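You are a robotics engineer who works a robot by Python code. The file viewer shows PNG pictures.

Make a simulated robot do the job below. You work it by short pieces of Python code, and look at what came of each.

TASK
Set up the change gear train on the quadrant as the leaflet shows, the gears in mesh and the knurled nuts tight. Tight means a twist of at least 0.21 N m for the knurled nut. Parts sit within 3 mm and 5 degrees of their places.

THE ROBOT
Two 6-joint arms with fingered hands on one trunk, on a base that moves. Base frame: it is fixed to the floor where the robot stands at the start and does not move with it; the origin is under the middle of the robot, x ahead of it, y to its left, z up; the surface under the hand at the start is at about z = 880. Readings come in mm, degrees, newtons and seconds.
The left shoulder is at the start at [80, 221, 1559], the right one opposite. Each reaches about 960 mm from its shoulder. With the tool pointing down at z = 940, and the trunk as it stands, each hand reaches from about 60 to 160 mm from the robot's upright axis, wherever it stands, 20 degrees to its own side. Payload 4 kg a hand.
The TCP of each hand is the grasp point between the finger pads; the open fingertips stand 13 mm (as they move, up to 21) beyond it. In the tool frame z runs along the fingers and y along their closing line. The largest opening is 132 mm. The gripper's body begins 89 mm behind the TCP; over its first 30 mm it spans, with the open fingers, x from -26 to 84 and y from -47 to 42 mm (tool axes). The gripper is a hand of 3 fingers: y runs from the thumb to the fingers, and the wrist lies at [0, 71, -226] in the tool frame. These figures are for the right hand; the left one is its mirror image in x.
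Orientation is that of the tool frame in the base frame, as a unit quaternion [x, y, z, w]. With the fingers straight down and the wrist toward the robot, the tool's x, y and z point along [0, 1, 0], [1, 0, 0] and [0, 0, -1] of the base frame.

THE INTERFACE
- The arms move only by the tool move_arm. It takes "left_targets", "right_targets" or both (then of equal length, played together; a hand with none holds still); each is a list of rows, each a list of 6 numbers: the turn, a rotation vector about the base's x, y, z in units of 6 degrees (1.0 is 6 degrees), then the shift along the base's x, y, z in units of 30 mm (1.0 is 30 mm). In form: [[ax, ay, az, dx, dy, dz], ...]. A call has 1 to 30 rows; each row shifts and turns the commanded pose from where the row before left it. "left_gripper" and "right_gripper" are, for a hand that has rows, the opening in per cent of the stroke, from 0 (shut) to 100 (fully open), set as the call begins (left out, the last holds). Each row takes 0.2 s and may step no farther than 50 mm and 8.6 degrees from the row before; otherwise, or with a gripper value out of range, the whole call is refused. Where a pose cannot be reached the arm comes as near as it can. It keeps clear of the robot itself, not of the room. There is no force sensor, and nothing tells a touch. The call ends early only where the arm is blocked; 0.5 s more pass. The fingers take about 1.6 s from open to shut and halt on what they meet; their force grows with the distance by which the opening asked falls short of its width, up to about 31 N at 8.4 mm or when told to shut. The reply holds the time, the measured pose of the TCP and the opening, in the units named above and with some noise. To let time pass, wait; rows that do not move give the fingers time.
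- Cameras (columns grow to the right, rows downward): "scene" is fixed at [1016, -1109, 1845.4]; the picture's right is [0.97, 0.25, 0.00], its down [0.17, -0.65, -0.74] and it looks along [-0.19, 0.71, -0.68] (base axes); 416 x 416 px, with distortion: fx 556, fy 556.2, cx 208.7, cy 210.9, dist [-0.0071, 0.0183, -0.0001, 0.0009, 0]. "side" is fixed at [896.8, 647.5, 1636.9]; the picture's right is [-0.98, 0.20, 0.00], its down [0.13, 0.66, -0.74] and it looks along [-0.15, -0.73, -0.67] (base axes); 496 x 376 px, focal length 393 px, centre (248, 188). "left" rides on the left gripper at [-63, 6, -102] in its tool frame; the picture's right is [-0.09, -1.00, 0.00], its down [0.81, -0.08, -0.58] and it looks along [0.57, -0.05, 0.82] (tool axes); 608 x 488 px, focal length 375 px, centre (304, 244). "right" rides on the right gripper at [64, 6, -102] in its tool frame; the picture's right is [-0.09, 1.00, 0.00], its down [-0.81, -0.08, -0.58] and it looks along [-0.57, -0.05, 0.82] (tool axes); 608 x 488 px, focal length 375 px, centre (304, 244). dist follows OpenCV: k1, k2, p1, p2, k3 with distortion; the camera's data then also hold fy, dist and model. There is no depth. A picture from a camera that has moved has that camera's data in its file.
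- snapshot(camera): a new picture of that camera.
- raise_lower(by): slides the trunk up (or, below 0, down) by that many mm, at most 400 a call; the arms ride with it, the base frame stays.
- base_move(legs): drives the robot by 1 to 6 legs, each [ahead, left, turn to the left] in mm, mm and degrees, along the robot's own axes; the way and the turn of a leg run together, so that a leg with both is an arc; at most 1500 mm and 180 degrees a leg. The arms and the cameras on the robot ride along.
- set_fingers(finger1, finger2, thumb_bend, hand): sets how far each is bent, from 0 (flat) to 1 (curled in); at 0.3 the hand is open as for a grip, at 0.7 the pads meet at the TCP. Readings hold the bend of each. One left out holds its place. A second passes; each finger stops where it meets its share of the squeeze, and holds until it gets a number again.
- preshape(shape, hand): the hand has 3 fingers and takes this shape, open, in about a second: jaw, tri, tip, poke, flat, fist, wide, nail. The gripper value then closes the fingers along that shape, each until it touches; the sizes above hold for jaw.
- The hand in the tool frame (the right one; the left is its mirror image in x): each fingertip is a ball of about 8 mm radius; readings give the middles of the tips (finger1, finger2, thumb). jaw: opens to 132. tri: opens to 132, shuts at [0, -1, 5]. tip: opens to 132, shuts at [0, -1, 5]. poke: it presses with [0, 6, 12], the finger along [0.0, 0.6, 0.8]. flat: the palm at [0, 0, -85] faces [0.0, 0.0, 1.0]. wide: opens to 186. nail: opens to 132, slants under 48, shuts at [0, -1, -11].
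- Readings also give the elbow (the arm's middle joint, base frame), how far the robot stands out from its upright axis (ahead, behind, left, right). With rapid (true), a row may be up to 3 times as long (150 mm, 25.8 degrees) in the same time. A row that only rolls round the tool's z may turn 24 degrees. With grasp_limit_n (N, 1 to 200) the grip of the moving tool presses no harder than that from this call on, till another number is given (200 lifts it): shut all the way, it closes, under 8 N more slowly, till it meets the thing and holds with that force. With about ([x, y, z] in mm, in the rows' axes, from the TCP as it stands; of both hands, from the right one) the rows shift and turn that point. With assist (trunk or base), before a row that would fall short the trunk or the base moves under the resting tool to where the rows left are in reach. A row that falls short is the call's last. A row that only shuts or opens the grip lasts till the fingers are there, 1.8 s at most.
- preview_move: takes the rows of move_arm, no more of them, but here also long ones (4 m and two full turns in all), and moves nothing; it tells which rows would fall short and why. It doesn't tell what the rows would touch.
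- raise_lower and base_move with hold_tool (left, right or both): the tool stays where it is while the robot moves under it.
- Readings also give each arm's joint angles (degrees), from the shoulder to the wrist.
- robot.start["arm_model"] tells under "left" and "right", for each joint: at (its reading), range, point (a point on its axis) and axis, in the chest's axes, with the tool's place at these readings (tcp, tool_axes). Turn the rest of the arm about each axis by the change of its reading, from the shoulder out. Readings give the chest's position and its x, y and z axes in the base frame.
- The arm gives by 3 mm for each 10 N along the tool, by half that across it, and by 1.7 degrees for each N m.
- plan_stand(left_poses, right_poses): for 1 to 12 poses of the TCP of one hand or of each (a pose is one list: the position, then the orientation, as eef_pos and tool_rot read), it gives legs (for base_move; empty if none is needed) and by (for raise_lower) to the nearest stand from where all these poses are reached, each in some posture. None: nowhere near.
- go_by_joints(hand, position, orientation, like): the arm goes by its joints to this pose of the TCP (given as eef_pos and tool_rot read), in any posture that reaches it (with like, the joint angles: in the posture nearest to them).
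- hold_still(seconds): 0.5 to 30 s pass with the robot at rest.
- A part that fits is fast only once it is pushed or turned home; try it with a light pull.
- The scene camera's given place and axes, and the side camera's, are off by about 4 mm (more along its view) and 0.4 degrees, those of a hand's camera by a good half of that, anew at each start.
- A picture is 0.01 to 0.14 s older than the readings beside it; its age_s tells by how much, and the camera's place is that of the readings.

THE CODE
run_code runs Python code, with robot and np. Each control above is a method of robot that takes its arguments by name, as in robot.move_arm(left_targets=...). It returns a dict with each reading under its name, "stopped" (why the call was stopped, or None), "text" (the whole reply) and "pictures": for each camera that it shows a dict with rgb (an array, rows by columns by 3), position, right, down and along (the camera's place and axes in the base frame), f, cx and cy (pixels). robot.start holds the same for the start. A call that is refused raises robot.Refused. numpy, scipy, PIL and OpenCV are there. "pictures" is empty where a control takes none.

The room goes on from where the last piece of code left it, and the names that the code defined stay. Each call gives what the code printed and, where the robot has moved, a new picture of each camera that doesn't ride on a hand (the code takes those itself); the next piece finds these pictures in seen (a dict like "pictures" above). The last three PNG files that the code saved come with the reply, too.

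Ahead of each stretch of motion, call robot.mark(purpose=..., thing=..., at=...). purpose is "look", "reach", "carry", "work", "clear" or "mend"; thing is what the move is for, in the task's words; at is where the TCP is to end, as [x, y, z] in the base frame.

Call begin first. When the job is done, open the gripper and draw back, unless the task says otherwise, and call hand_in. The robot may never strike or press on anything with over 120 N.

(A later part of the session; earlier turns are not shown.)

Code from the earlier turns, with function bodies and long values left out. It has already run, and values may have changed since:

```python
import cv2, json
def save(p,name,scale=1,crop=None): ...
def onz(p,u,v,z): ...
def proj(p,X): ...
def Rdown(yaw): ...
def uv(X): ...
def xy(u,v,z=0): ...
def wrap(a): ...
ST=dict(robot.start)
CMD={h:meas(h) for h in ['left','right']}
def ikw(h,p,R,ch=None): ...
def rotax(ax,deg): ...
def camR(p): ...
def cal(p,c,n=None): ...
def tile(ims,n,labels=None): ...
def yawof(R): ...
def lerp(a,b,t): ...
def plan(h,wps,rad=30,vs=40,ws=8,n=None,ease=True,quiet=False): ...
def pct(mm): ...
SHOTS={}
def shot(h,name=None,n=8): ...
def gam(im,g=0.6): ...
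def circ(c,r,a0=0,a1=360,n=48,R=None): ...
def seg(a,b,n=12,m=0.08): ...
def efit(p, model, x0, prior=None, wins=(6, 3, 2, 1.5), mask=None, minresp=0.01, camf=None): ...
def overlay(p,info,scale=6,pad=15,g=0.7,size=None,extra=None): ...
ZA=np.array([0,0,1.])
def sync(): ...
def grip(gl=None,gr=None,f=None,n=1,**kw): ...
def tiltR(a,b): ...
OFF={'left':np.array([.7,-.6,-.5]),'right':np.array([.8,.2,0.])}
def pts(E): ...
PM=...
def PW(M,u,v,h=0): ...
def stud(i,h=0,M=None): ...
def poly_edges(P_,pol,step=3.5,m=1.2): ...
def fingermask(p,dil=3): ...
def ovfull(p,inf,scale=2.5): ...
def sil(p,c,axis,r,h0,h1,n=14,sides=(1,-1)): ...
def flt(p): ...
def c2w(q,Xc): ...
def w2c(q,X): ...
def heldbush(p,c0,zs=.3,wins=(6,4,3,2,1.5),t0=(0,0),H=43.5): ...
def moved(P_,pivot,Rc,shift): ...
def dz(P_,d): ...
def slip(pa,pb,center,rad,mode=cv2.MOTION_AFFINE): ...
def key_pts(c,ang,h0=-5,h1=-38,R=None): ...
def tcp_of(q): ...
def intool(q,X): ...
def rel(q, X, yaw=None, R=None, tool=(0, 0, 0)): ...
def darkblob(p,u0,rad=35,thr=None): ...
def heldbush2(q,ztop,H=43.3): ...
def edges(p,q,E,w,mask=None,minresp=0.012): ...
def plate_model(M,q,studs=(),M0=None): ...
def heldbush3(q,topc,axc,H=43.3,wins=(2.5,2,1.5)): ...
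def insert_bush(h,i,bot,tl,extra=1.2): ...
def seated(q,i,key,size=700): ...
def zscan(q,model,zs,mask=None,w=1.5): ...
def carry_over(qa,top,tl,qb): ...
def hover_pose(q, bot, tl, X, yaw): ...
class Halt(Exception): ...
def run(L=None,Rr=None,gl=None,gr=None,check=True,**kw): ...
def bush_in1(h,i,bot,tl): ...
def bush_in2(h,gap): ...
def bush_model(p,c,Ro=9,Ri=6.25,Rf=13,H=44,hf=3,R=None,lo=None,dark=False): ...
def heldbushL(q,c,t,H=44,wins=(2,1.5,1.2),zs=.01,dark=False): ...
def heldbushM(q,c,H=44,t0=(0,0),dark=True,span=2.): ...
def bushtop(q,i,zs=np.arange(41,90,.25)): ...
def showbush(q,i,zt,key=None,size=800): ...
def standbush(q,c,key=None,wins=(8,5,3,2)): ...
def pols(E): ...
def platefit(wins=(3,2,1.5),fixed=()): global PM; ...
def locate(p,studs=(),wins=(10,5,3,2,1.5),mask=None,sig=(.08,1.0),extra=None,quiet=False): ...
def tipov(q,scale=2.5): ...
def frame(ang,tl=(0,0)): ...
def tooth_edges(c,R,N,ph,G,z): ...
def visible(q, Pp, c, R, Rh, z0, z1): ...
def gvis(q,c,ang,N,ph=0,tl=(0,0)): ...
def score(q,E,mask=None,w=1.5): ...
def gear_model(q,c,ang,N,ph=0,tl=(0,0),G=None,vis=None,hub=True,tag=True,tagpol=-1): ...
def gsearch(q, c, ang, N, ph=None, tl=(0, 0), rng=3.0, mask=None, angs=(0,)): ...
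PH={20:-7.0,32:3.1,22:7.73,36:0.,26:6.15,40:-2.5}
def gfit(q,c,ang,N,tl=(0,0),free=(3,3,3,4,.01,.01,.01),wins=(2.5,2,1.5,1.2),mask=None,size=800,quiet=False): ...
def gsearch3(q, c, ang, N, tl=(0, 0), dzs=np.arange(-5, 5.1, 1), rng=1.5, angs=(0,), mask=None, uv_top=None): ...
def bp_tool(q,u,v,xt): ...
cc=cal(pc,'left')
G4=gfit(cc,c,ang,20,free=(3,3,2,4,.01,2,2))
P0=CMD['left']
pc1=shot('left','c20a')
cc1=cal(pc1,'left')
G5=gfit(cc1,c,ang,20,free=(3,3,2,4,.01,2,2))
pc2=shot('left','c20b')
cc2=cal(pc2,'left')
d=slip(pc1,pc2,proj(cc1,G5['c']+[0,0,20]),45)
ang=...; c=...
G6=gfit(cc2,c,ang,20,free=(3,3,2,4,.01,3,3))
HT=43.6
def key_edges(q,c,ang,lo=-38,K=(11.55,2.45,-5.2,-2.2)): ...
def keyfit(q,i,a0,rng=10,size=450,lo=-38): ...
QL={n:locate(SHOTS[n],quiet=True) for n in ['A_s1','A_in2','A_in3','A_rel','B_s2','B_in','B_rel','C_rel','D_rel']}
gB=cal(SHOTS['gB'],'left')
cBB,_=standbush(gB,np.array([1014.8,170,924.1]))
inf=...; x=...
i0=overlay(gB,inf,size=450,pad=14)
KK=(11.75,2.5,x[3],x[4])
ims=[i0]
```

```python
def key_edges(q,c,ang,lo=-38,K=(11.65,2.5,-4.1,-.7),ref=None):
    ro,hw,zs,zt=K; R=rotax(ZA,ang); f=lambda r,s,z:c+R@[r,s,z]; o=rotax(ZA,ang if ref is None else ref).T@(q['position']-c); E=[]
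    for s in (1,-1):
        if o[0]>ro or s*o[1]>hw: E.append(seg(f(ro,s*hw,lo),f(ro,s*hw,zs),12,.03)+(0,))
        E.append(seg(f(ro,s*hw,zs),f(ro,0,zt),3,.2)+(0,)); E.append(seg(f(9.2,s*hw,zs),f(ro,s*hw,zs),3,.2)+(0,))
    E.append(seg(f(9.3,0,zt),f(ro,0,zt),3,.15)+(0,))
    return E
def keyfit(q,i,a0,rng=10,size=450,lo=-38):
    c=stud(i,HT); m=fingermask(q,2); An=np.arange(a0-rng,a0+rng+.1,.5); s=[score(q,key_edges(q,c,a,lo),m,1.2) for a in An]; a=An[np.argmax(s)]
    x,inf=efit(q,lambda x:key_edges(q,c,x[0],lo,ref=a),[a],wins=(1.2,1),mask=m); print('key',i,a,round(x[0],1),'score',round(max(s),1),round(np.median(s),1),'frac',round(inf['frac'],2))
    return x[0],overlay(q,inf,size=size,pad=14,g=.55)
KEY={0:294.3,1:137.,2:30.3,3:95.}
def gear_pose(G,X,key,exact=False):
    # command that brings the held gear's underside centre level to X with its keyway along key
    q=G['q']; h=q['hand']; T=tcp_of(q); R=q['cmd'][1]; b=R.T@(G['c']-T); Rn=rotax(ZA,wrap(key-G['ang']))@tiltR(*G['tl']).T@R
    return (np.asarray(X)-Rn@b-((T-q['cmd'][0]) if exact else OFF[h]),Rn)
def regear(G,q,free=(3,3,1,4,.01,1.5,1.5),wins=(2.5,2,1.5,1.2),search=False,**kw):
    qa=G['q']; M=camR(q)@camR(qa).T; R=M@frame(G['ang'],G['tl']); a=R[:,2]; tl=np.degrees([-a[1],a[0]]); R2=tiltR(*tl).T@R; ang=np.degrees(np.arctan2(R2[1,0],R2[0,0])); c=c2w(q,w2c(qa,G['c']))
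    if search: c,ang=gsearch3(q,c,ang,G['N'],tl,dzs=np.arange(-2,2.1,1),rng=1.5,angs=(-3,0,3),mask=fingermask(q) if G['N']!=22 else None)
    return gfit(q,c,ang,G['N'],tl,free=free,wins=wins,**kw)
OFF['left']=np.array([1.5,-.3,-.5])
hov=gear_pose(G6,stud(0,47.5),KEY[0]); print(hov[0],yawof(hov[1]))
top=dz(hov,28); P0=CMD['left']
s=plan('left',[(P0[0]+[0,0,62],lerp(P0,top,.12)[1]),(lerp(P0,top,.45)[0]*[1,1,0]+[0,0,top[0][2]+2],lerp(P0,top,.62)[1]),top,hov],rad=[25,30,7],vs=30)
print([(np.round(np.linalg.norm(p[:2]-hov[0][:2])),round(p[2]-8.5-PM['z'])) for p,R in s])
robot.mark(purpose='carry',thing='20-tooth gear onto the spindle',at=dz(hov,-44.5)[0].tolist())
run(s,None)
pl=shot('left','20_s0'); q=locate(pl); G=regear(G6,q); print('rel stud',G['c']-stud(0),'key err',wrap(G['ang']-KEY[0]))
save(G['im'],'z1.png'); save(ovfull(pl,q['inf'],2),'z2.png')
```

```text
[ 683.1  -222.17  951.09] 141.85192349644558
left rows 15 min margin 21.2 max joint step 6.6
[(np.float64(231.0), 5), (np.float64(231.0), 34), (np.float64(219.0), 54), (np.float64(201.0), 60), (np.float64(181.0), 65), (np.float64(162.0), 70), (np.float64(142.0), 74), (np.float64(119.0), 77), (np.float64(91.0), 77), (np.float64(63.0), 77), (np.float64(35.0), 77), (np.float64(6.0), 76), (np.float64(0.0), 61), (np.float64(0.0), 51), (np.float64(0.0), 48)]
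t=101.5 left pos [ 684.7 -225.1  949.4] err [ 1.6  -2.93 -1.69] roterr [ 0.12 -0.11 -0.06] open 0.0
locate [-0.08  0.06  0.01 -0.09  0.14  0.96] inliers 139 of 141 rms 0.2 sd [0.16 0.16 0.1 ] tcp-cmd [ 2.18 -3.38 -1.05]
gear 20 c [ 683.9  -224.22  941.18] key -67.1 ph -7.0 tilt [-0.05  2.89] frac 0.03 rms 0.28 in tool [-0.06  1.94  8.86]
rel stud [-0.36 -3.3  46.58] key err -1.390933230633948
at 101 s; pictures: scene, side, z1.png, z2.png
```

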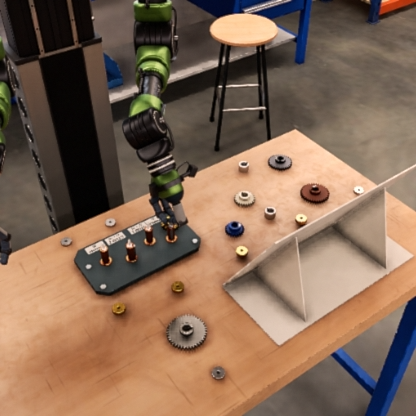

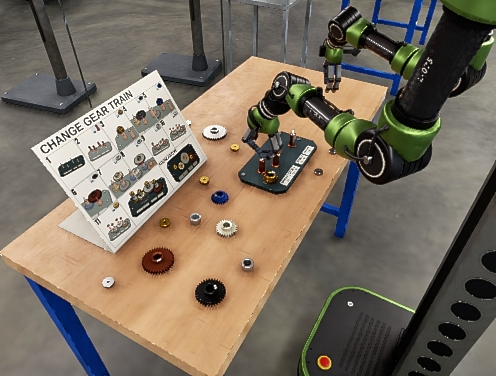

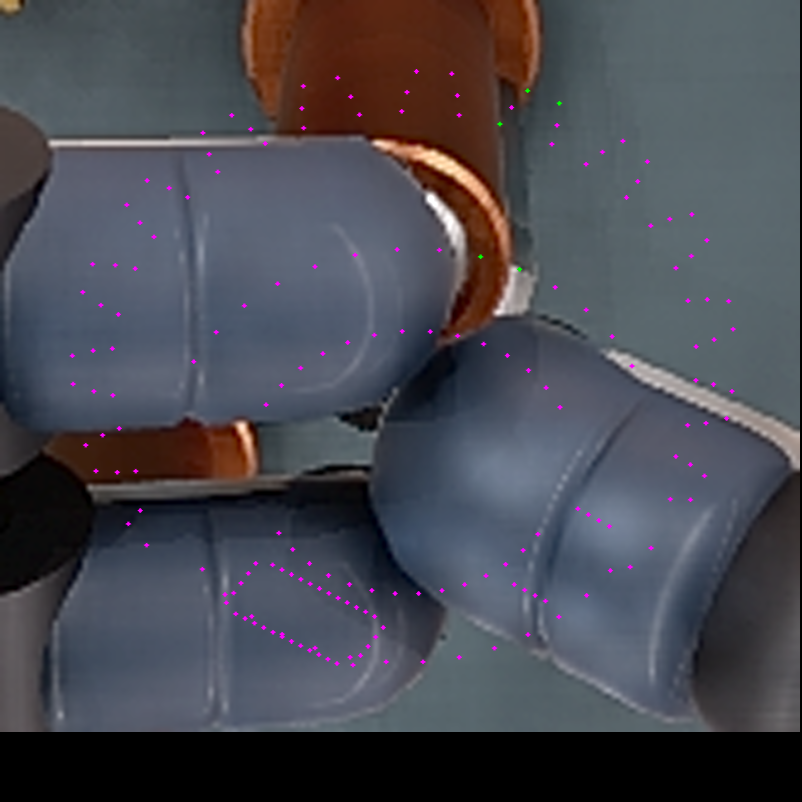

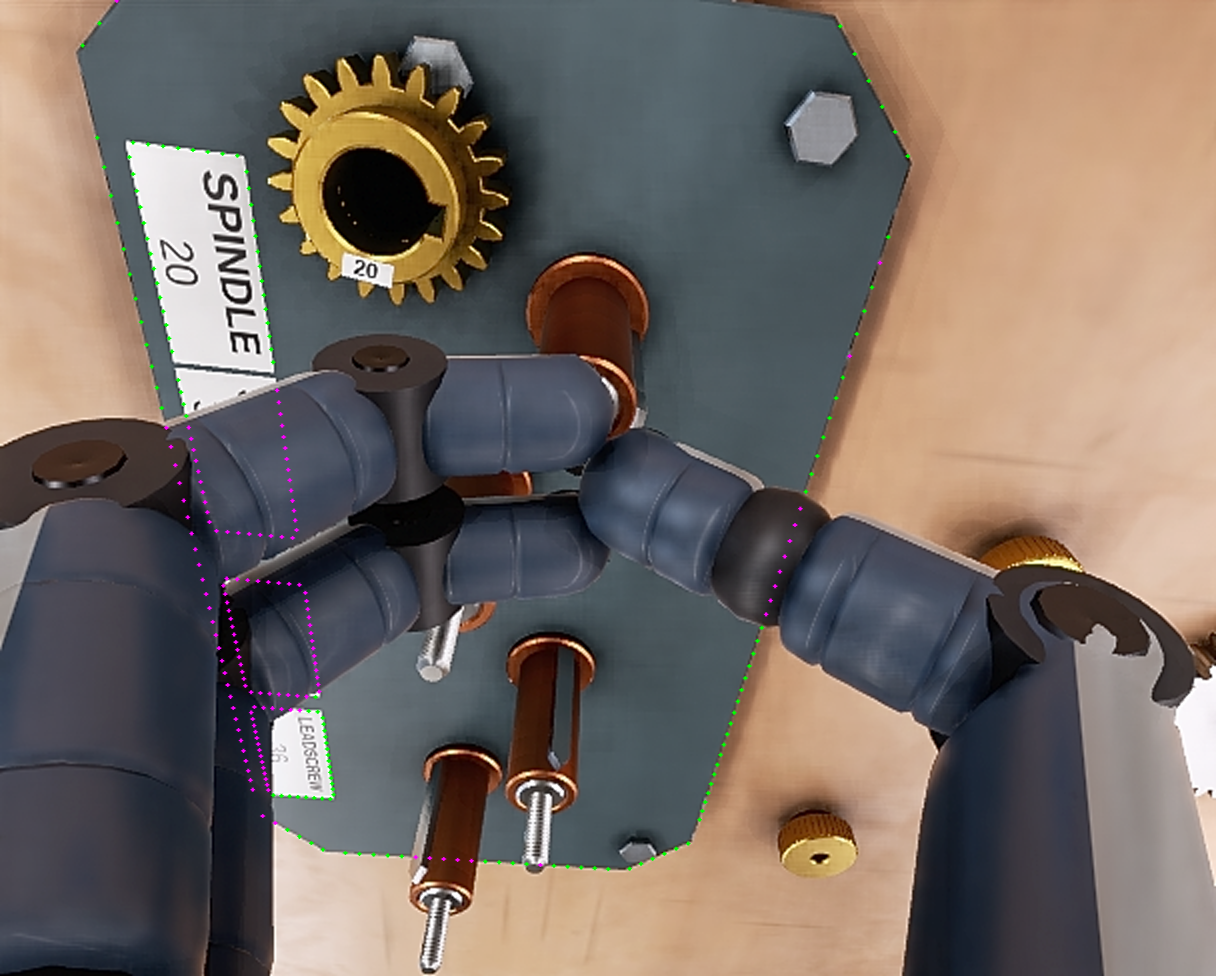

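```python
c0=onz(q,378/2-.5,200/2-.5,PM['z']+21.5)-[0,0,20]; print(c0,uv(c0))
bolt=xy(311.1,634.8,PM['z']); d=(bolt-c0)[:2]; d/=np.linalg.norm(d); best=(-1,)
for t in (0,3,5,7):
    tl=np.array([d[1],-d[0]])*t; ax=tiltR(*tl)[:,2]; top=c0+[0,0,20]
    for a in range(300,332,3):
        for dx in (-1,0,1):
            for dy in (-1,0,1):
                c=top-ax*20+[dx,dy,0]; s=score(q,gear_model(q,c,a,20,PH[20],tl))
                if s>best[0]: best=(s,c,a,tl)
print(best)
GD=gfit(q,best[1],best[2],20,best[3],free=(3,3,2,4,.01,3,3),wins=(3,2.5,2,1.5,1.2)); print(uv(GD['c']),GD['c'][2]-PM['z'],ST['left_fingertips'])
save(GD['im'],'z1.png')
```

```text
[ 670.11 -178.41  896.1 ] [294.07 628.02]
(np.float64(88.43208357410424), array([ 669.11, -178.41,  896.1 ]), 312, array([ 0., -0.]))
gear 20 c [ 667.89 -178.88  892.71] key 311.0 ph -7.0 tilt [ 0.09 -0.34] frac 0.85 rms 0.28 in tool [-25.1   42.74  57.54]
[292.28 626.61] -1.8926010425088862 [[-11.7, 5.9, -11.4], [11.7, 5.0, -10.5], [0.2, -5.5, -12.2]]
at 101 s; pictures: z1.png
```

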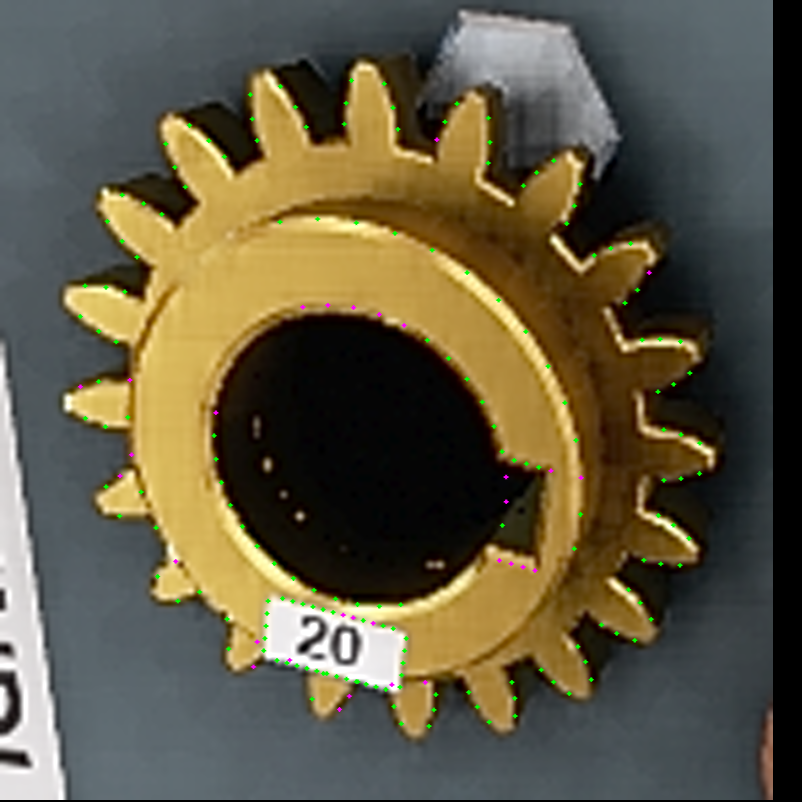

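```python
cG=onz(q,*proj(q,GD['c']+[0,0,20]),GD['c'][2]+20.5)-[0,0,20]
OFF['left']=np.array([1.5,-.5,-.3])
R=Rdown(155); g=(cG-R@[-1,2.2,0]-OFF['left'],R); P0=CMD['left']
s=plan('left',[dz(P0,20),(np.r_[g[0][:2],P0[0][2]+19],R),dz(g,26)],rad=[8,8],vs=22)
robot.mark(purpose='mend',thing='20-tooth gear, fallen on the quadrant',at=g[0].tolist())
run([P0]+s,None,gl=pct(48)); print(ST['left_fingertips'])
pl=shot('left','20_re'); q=locate(pl); G=gfit(q,GD['c'],GD['ang'],20,wins=(4,3,2,1.5,1.2))
save(tipov(q,2.5),'z2.png')
```

```text
left rows 8 min margin 34.9 max joint step 6.2
t=104.3 left pos [ 667.6 -180.3  915.7] err [-0.54 -0.11 -3.81] roterr [ 0.16 -0.04 -0.07] open 47.6
[[-11.7, 32.9, -10.8], [11.8, 32.4, -11.3], [0.5, -33.3, -12.4]]
locate [ 0.    0.02 -0.    1.73 -0.94 -1.14] inliers 196 of 199 rms 0.21 sd [0.12 0.1  0.11] tcp-cmd [ 0.59 -1.33 -2.15]
gear 20 c [ 668.1 -179.4  893.5] key 311.0 ph -7.0 tilt [ 0. -0.] frac 0.89 rms 0.26 in tool [-1.66  1.47 23.86]
at 104 s; pictures: scene, side, z2.png
```

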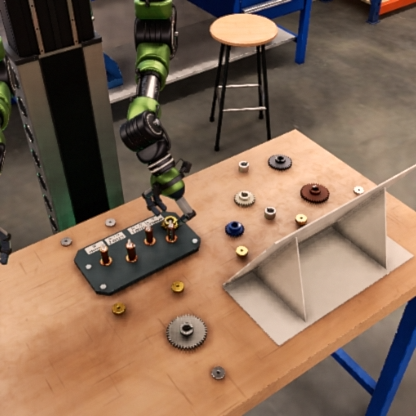

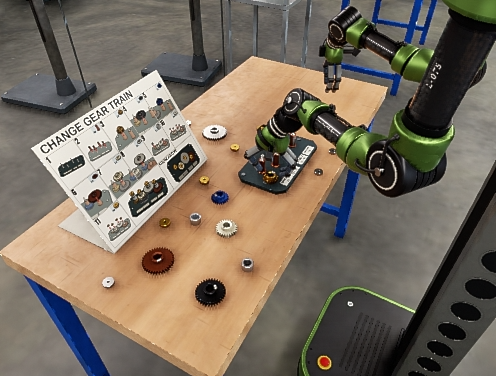

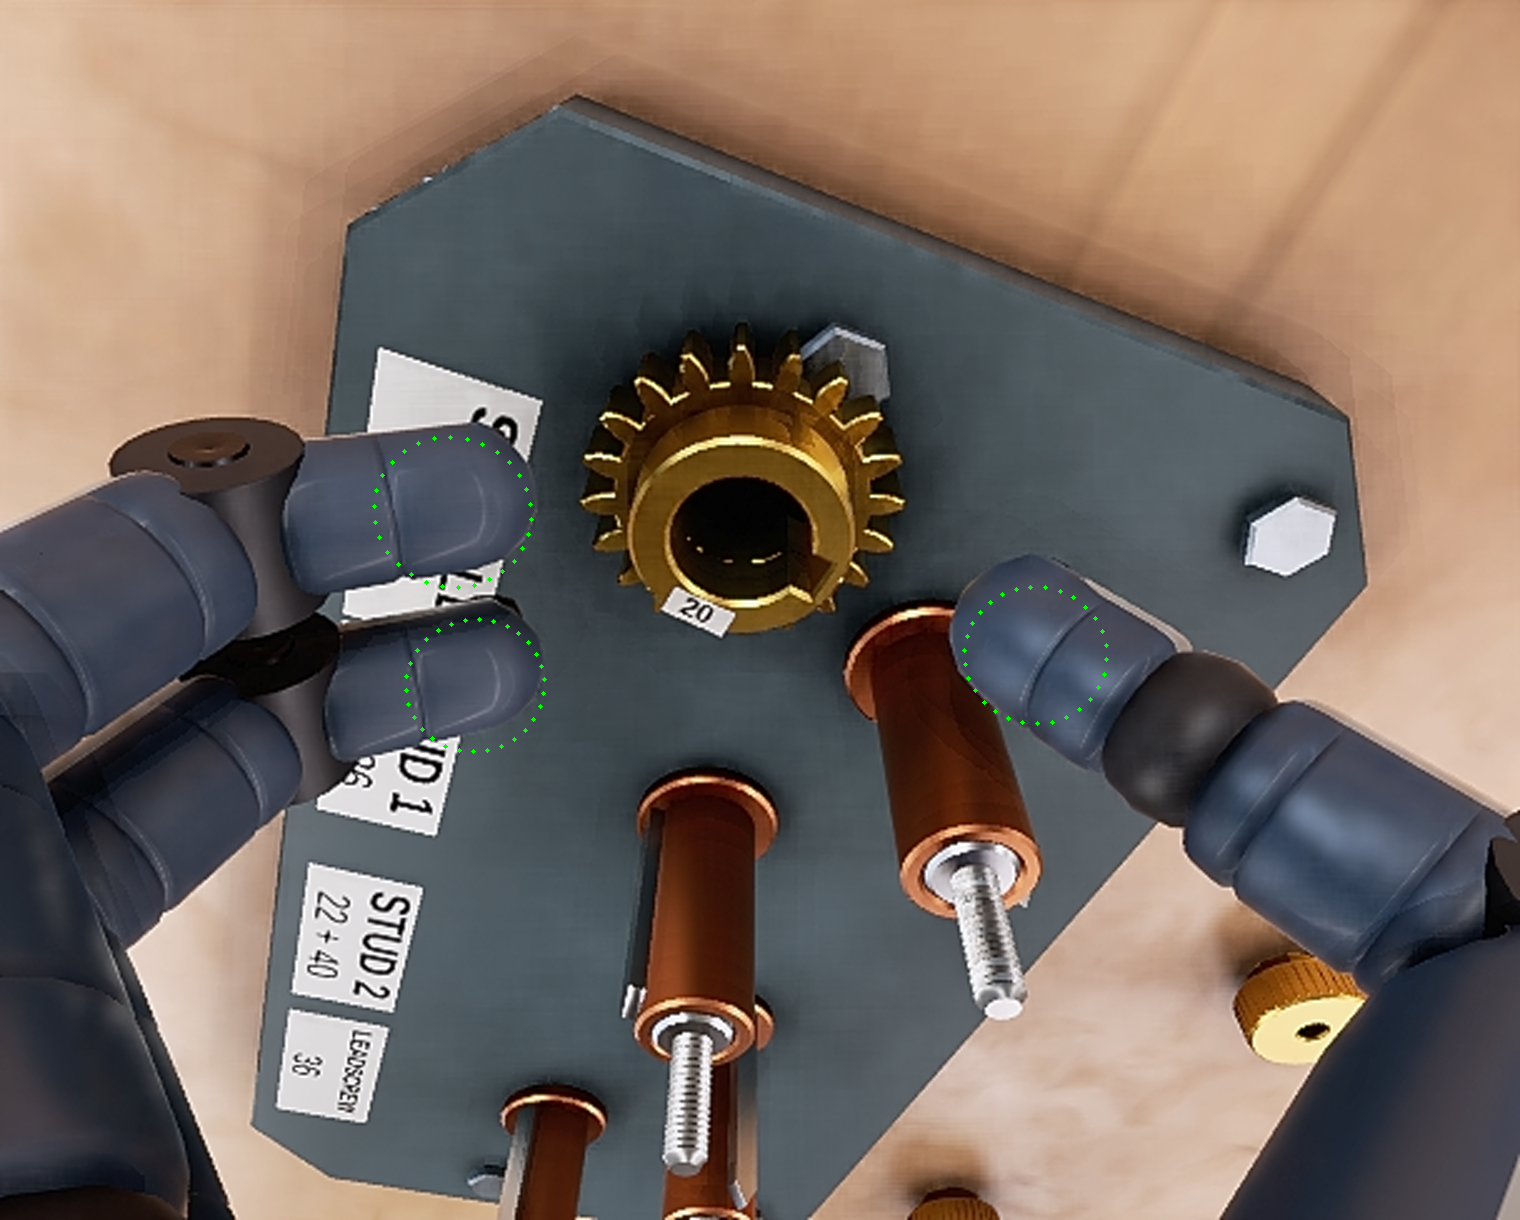

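```python
g=rel(q,G['c'],155,tool=(-1,2.2,-1.4))
run([dz(g,17),dz(g,8),dz(g,3),dz(g,.7),g,g],None); print(ST['left_fingertips'])
pg=shot('left','20_re2'); qg=locate(pg); G1=gfit(qg,G['c'],G['ang'],20,wins=(4,3,2,1.5,1.2))
save(tipov(qg,2.5),'z2.png')
```

```text
t=105.8 left pos [ 670.8 -180.9  893.1] err [ 1.71 -1.   -1.15] roterr [ 0.16 -0.04 -0.07] open 47.6
[[-11.7, 32.9, -10.8], [11.8, 32.4, -11.3], [0.5, -33.3, -12.4]]
locate [-0.01  0.05 -0.03 -0.14 -2.02  1.35] inliers 145 of 147 rms 0.18 sd [0.13 0.13 0.12] tcp-cmd [ 2.18 -1.1  -0.8 ]
gear 20 c [ 668.06 -179.49  893.58] key 311.0 ph -7.0 tilt [-0.  0.] frac 0.87 rms 0.27 in tool [-0.02  3.54 -0.13]
at 106 s; pictures: scene, side, z2.png
```

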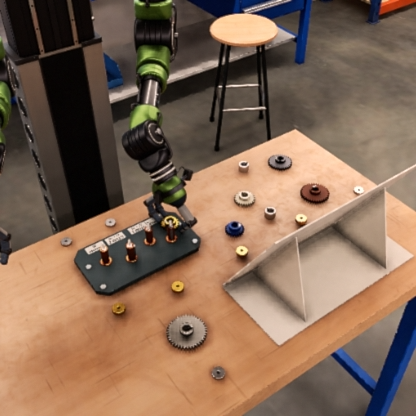

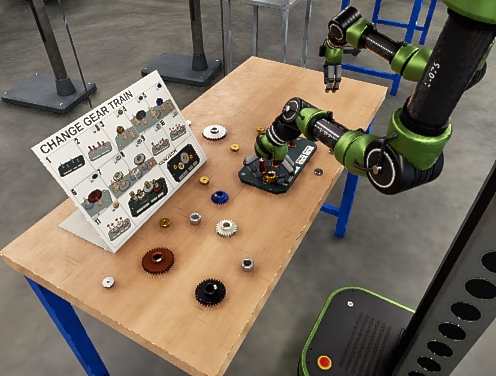

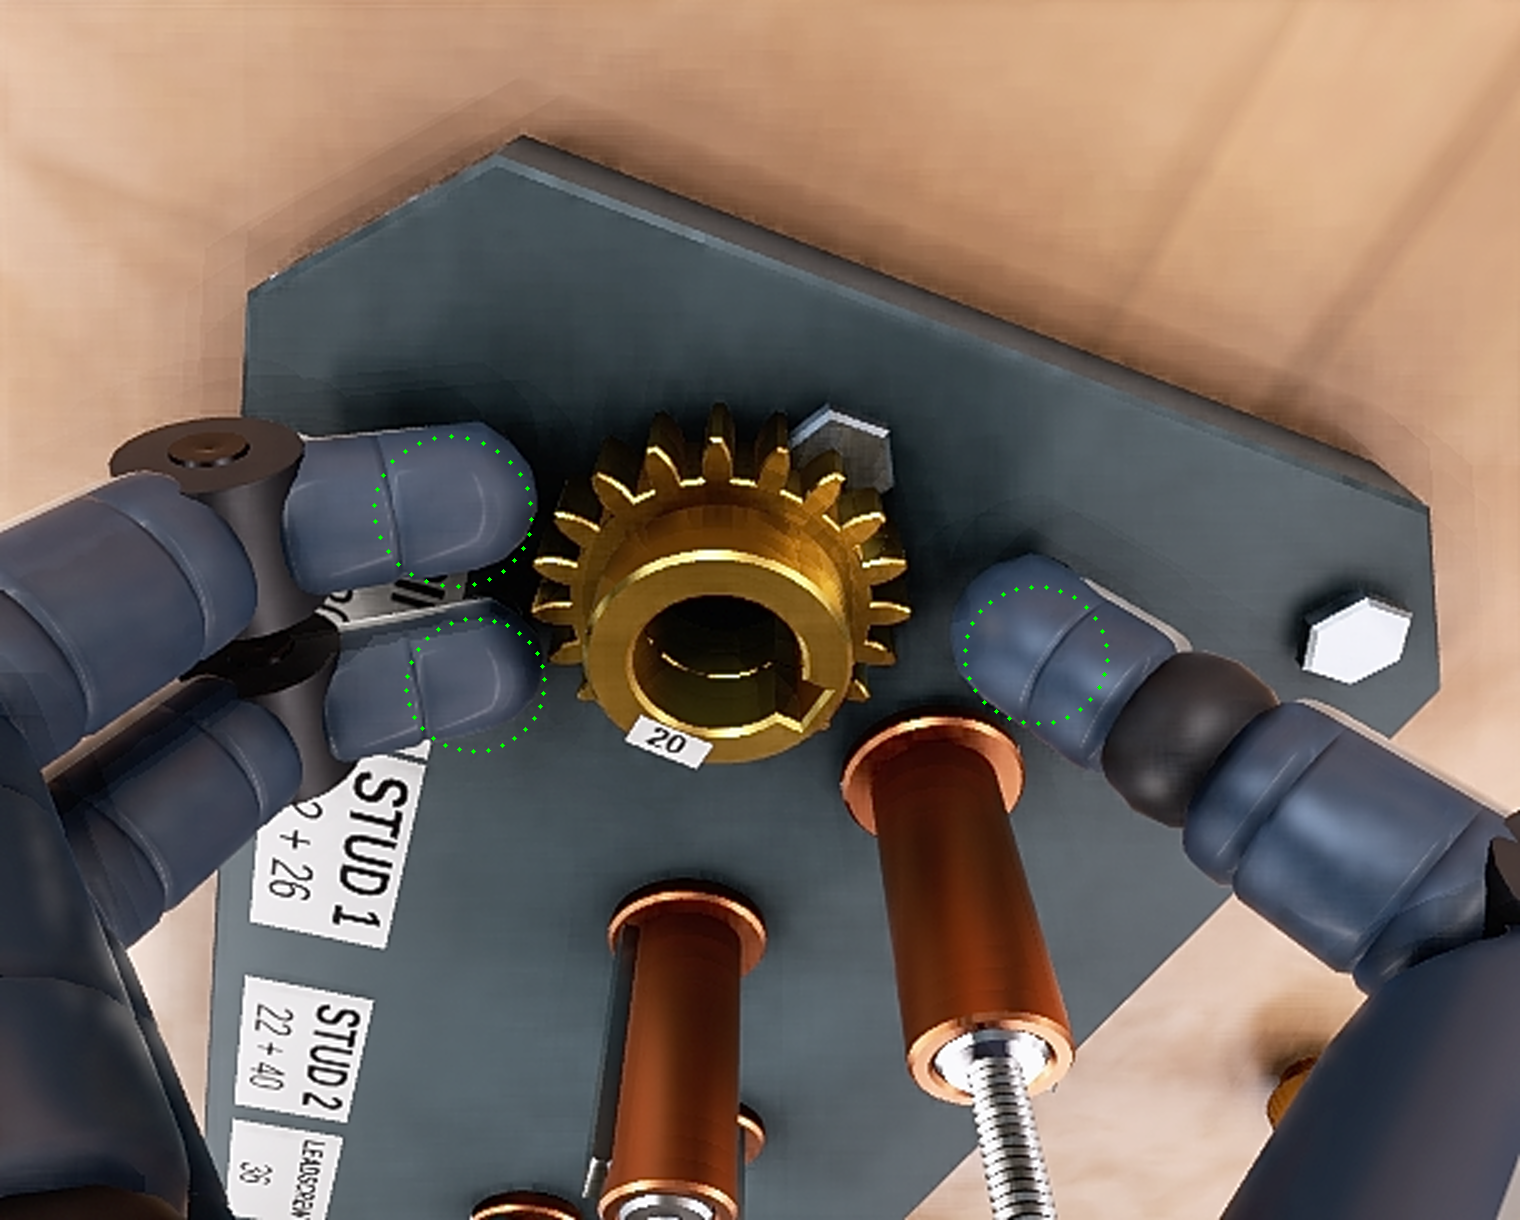

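```python
P0=CMD['left']; P1=(P0[0]+P0[1]@[.5,1.3,1.9],P0[1]); run([P1,P1],None); print(ST['left_fingertips'])
pg2=shot('left','20_re3'); qg2=locate(pg2); G2=gfit(qg2,G['c'],G['ang'],20,wins=(4,3,2,1.5,1.2))
for nm,u in (('f1',(165,200)),('f2',(180,270)),('th',(420,255))): print(nm,slip(pg,pg2,u,18,cv2.MOTION_TRANSLATION))
grip(0,None,f=10)
pc=shot('left','c20'); cc=locate(pc); c,ang=gsearch3(cc,G2['c'],G2['ang'],20,dzs=[-1,0,1],rng=2.5,angs=(-4,0,4),mask=fingermask(cc)); G4=gfit(cc,c,ang,20,free=(3,3,2,4,.01,2,2))
save(G4['im'],'z1.png'); save(tipov(cc,2.5),'z2.png')
```

```text
t=106.4 left pos [ 670.  -180.7  891.3] err [ 2.3  -0.89 -1.05] roterr [-0.04 -0.16  0.09] open 47.6
[[-11.7, 32.9, -10.8], [11.8, 32.4, -11.3], [0.5, -33.3, -12.4]]
locate [ 0.05  0.05  0.02  0.94 -0.69  0.46] inliers 145 of 148 rms 0.19 sd [0.13 0.13 0.12] tcp-cmd [ 2.75 -1.37  0.51]
gear 20 c [ 668.09 -179.45  893.58] key 311.1 ph -7.0 tilt [-0.  0.] frac 0.88 rms 0.26 in tool [-0.57  2.86 -0.72]
f1 (array([-0.14, -0.37]), 1.0, 0.985)
f2 (array([ 0.01, -0.07]), 1.0, 0.984)
th (array([0.83, 0.24]), 1.0, 0.971)
t=107.6 left pos [ 668.9 -180.7  892.7] err [ 1.2  -0.89  0.35] roterr [-0.04 -0.16 -0.07] open 37.8
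left tips [[-12.6, 26.6, -10.5], [12.0, 26.4, -11.4], [-0.2, -27.5, -12.7]] [0.64, 0.64, 0.48]
locate [-0.    0.12 -0.04  1.78 -1.26 -0.12] inliers 127 of 136 rms 0.19 sd [0.14 0.14 0.12] tcp-cmd [ 1.79 -1.54  0.03]
gear 20 c [ 669.53 -179.46  893.57] key 312.3 ph -7.0 tilt [-0.13  0.13] frac 0.83 rms 0.27 in tool [-1.73  0.75 -1.18]
at 108 s; pictures: scene, side, z1.png, z2.png
```

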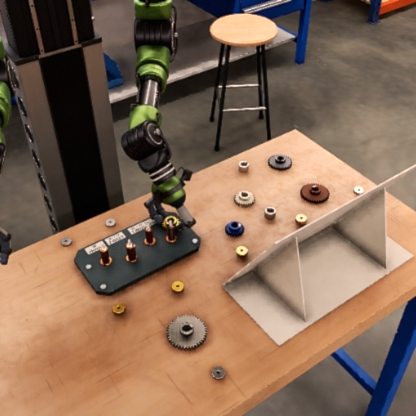

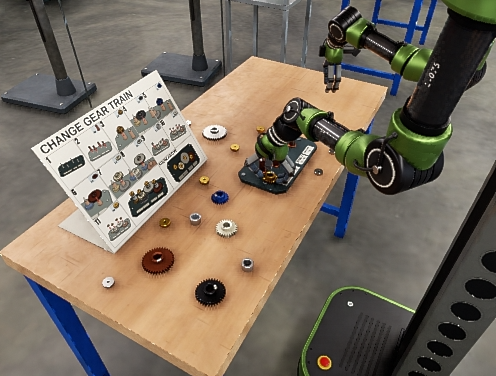

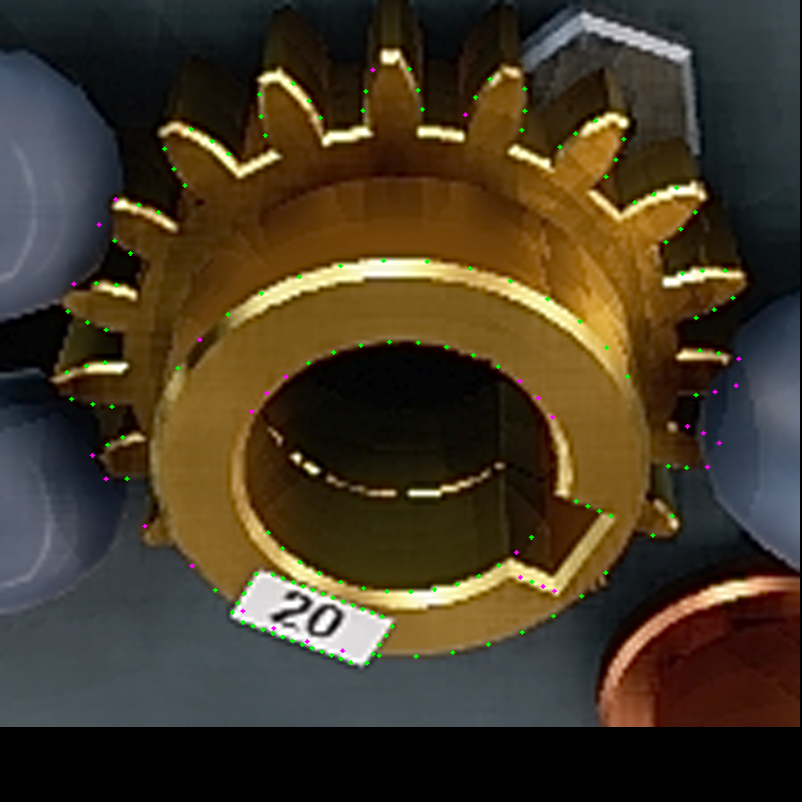

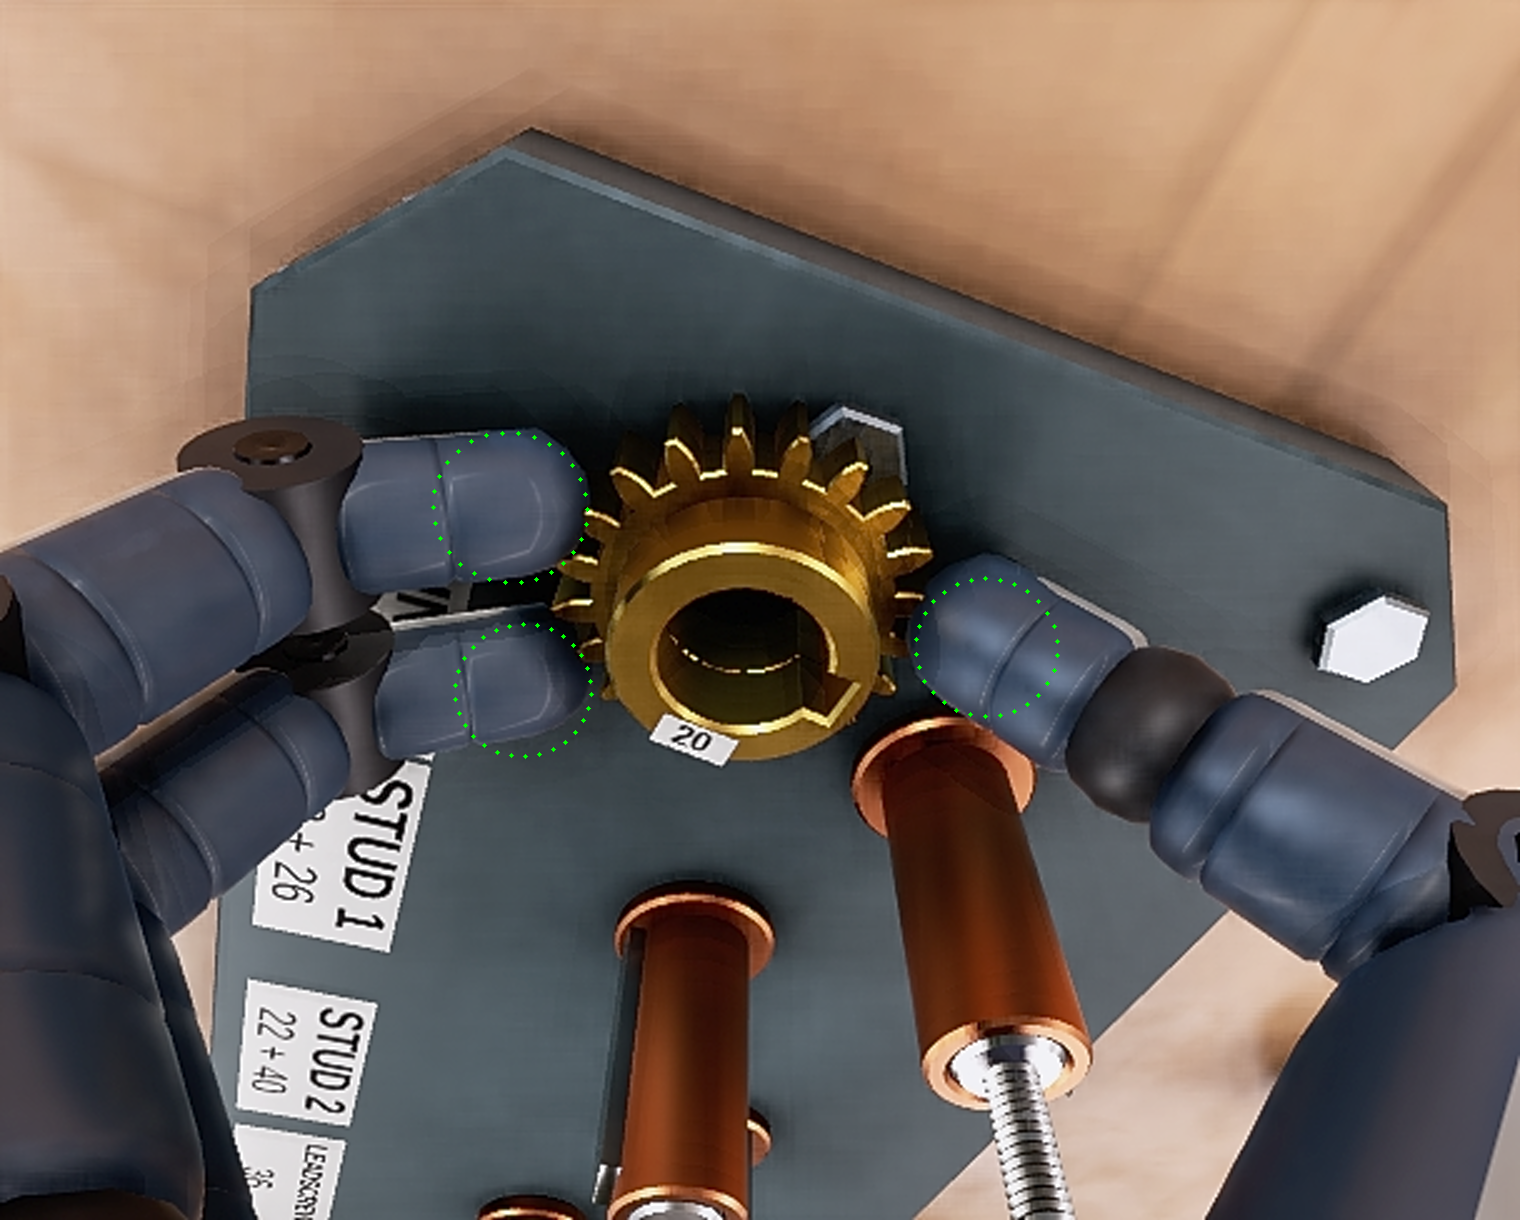

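```python
def creep(pa,pb,G,rad=45):
    d=slip(pa,pb,proj(G['q'],G['c']+[0,0,20]),rad); print('creep px',d); return d
P0=CMD['left']
robot.mark(purpose='carry',thing='20-tooth gear onto the spindle',at=stud(0,3).tolist())
run([dz(P0,3),dz(P0,9),dz(P0,15)],None); print(ST['left_fingertips'])
pc2=shot('left','c20b'); d=creep(pc,pc2,G4)
if np.abs(d[0]).max()>2.5 or d[2]<.85: save(pc2,'z2.png',2); raise Halt('creep')
q=locate(pc2); G6=regear(G4,q)
OFF['left']=np.array([1.8,-1.3,-.6])
hov=gear_pose(G6,stud(0,47.5),KEY[0]); top=dz(hov,23); print(yawof(hov[1]))
s=plan('left',[(np.r_[CMD['left'][0][:2],top[0][2]],lerp(CMD['left'],top,.4)[1]),top,hov],rad=[6,5],vs=18)
print([(np.round(np.linalg.norm(p[:2]-hov[0][:2])),round(p[2]+1-PM['z'])) for p,R in s])
run(s,None); print(ST['left_fingertips'])
pl=shot('left','20_s0'); creep(pc,pl,G4); q=locate(pl); G=regear(G6,q); print('rel stud',G['c']-stud(0),'key err',wrap(G['ang']-KEY[0]))
save(G['im'],'z1.png'); save(ovfull(pl,q['inf'],2),'z2.png')
```

```text
t=108.9 left pos [ 668.7 -178.9  905.8] err [ 1.    0.91 -1.55] roterr [ 0.16 -0.04  0.09] open 36.6
[[-12.2, 24.8, -11.1], [12.1, 25.1, -11.7], [0.3, -26.7, -12.7]]
creep px (array([ 2.32, -2.8 ]), 0.9955083131790161, 0.965)
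Traceback (most recent call last):
  File "code77", line 8, in <module>
    if np.abs(d[0]).max()>2.5 or d[2]<.85: save(pc2,'z2.png',2); raise Halt('creep')
                                                                 ^^^^^^^^^^^^^^^^^^^
Halt: creep
at 109 s; pictures: scene, side, z2.png
```

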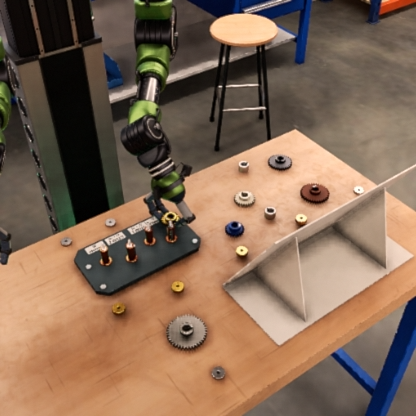

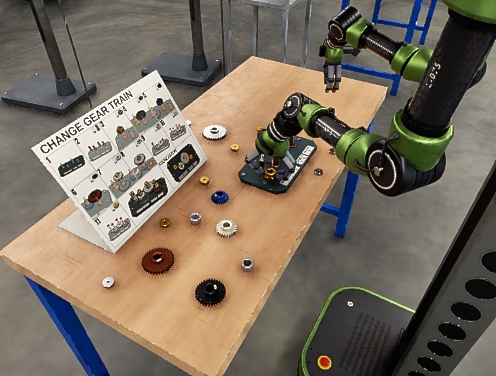

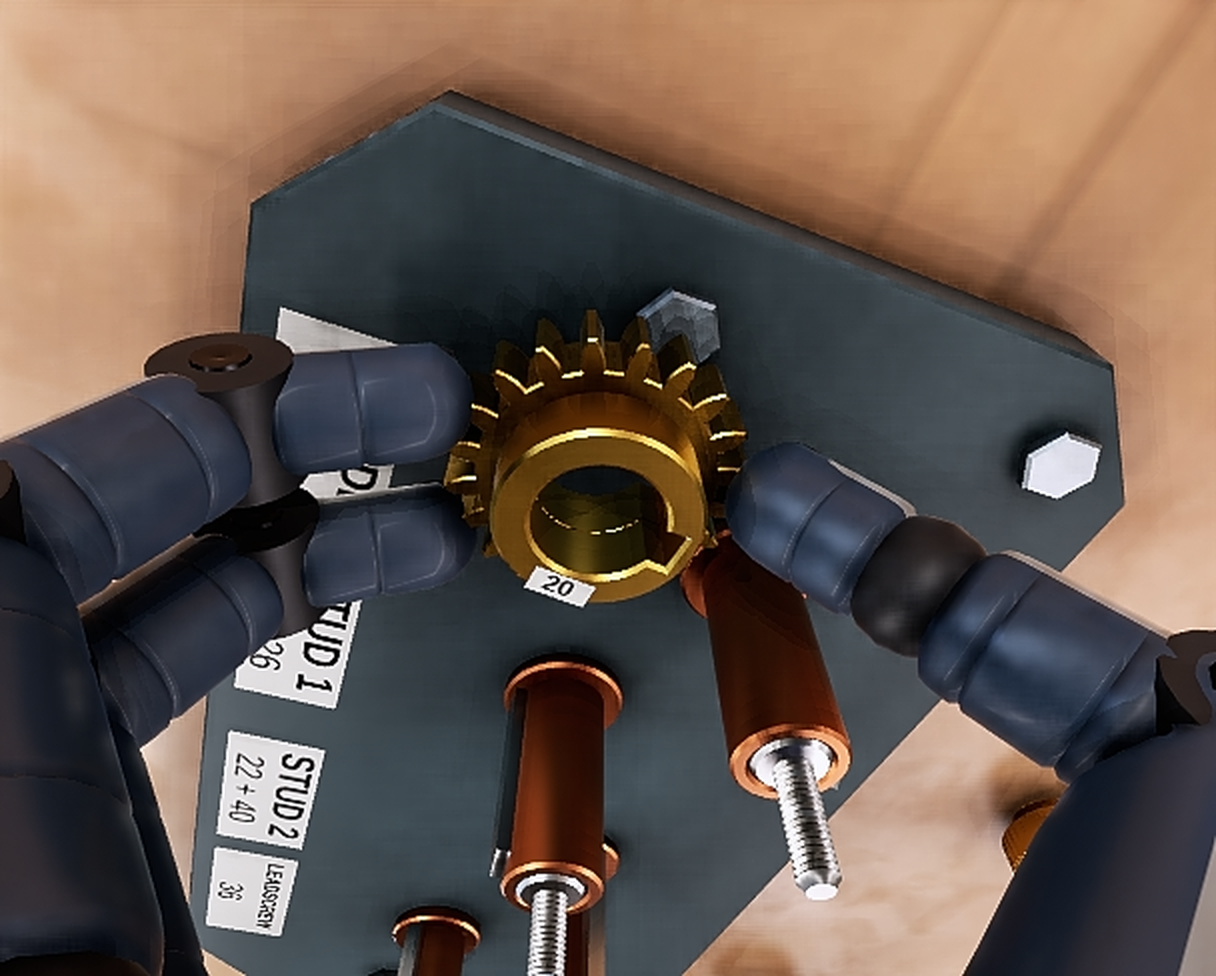

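```python
pc3=shot('left','c20d')
print('creep vs pc2',slip(pc2,pc3,proj(G4['q'],G4['c']+[0,0,20]),45))
q=locate(pc3); G6=regear(G4,q,search=True)
save(G6['im'],'a.png'); save(gam(pc3['rgb']),'b.png',1.6)
OFF['left']=np.array([1.8,-1.3,-.6])
hov=gear_pose(G6,stud(0,47.5),KEY[0]); print(hov[0],yawof(hov[1]),hov[1][:,2], ikw('left',*hov)[1])
k,im=keyfit(q,0,KEY[0]); save(im,'c.png')
```

```text
creep vs pc2 (array([0.  , 0.03]), 0.9989555478096008, 0.999)
locate [-0.04  0.06 -0.01  0.69 -0.34  0.84] inliers 170 of 171 rms 0.18 sd [0.11 0.1  0.1 ] tcp-cmd [ 1.4  -1.02 -1.21]
gear 20 c [ 668.97 -178.5   906.42] key -47.8 ph -7.0 tilt [0.85 1.97] frac 0.79 rms 0.28 in tool [-2.05  1.1  -0.28]
[ 681.87 -221.89  942.46] 137.10101229938803 [ 0.03 -0.02 -1.  ] 32.29326672913845
key 0 285.8 285.8 score 9.8 6.1 frac 0.48
at 109 s; pictures: a.png, b.png, c.png
```

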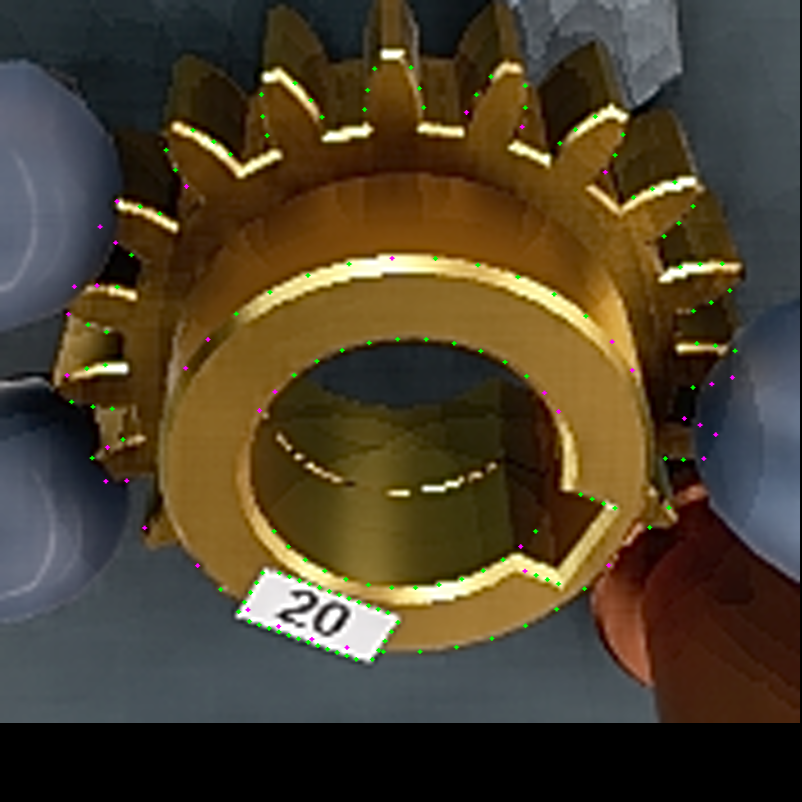

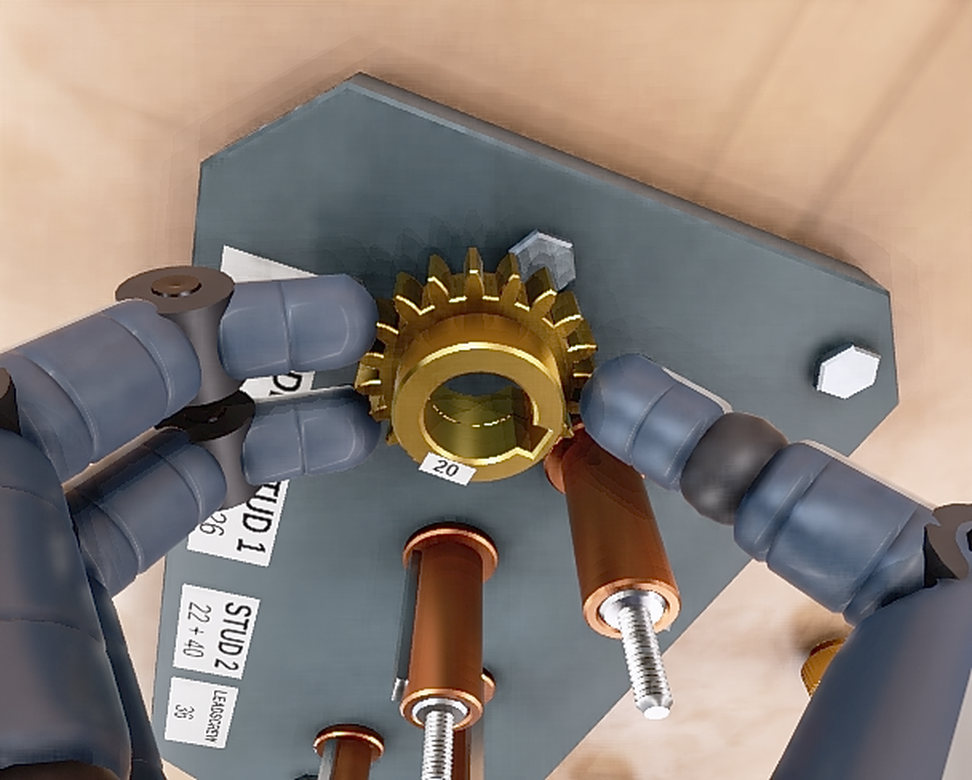

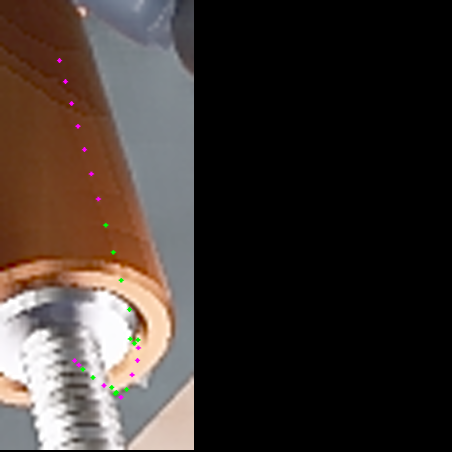

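```python
ims=[]
for a in (285,294.3,303):
    u=proj(q,key_pts(stud(0,HT),a)); 
    u0=proj(q,circ(stud(0,HT),9,n=24)[0])
    ims.append(overlay(q,dict(u=u0,inl=np.ones(len(u0),bool)),size=500,pad=14,extra=u))
ims2=[]
for nm in ('20_re','20_re2','20_re3'):
    qq=locate(SHOTS[nm],quiet=True); u=proj(qq,key_pts(stud(0,HT),294.3)); u0=proj(qq,circ(stud(0,HT),9,n=24)[0])
    try: ims2.append(overlay(qq,dict(u=u0,inl=np.ones(len(u0),bool)),size=500,pad=14,extra=u))
    except Exception as e: print(e); ims2.append(ims[0]*0)
save(tile(ims+ims2,3),'a.png')
```

```text
at 109 s; pictures: a.png
```

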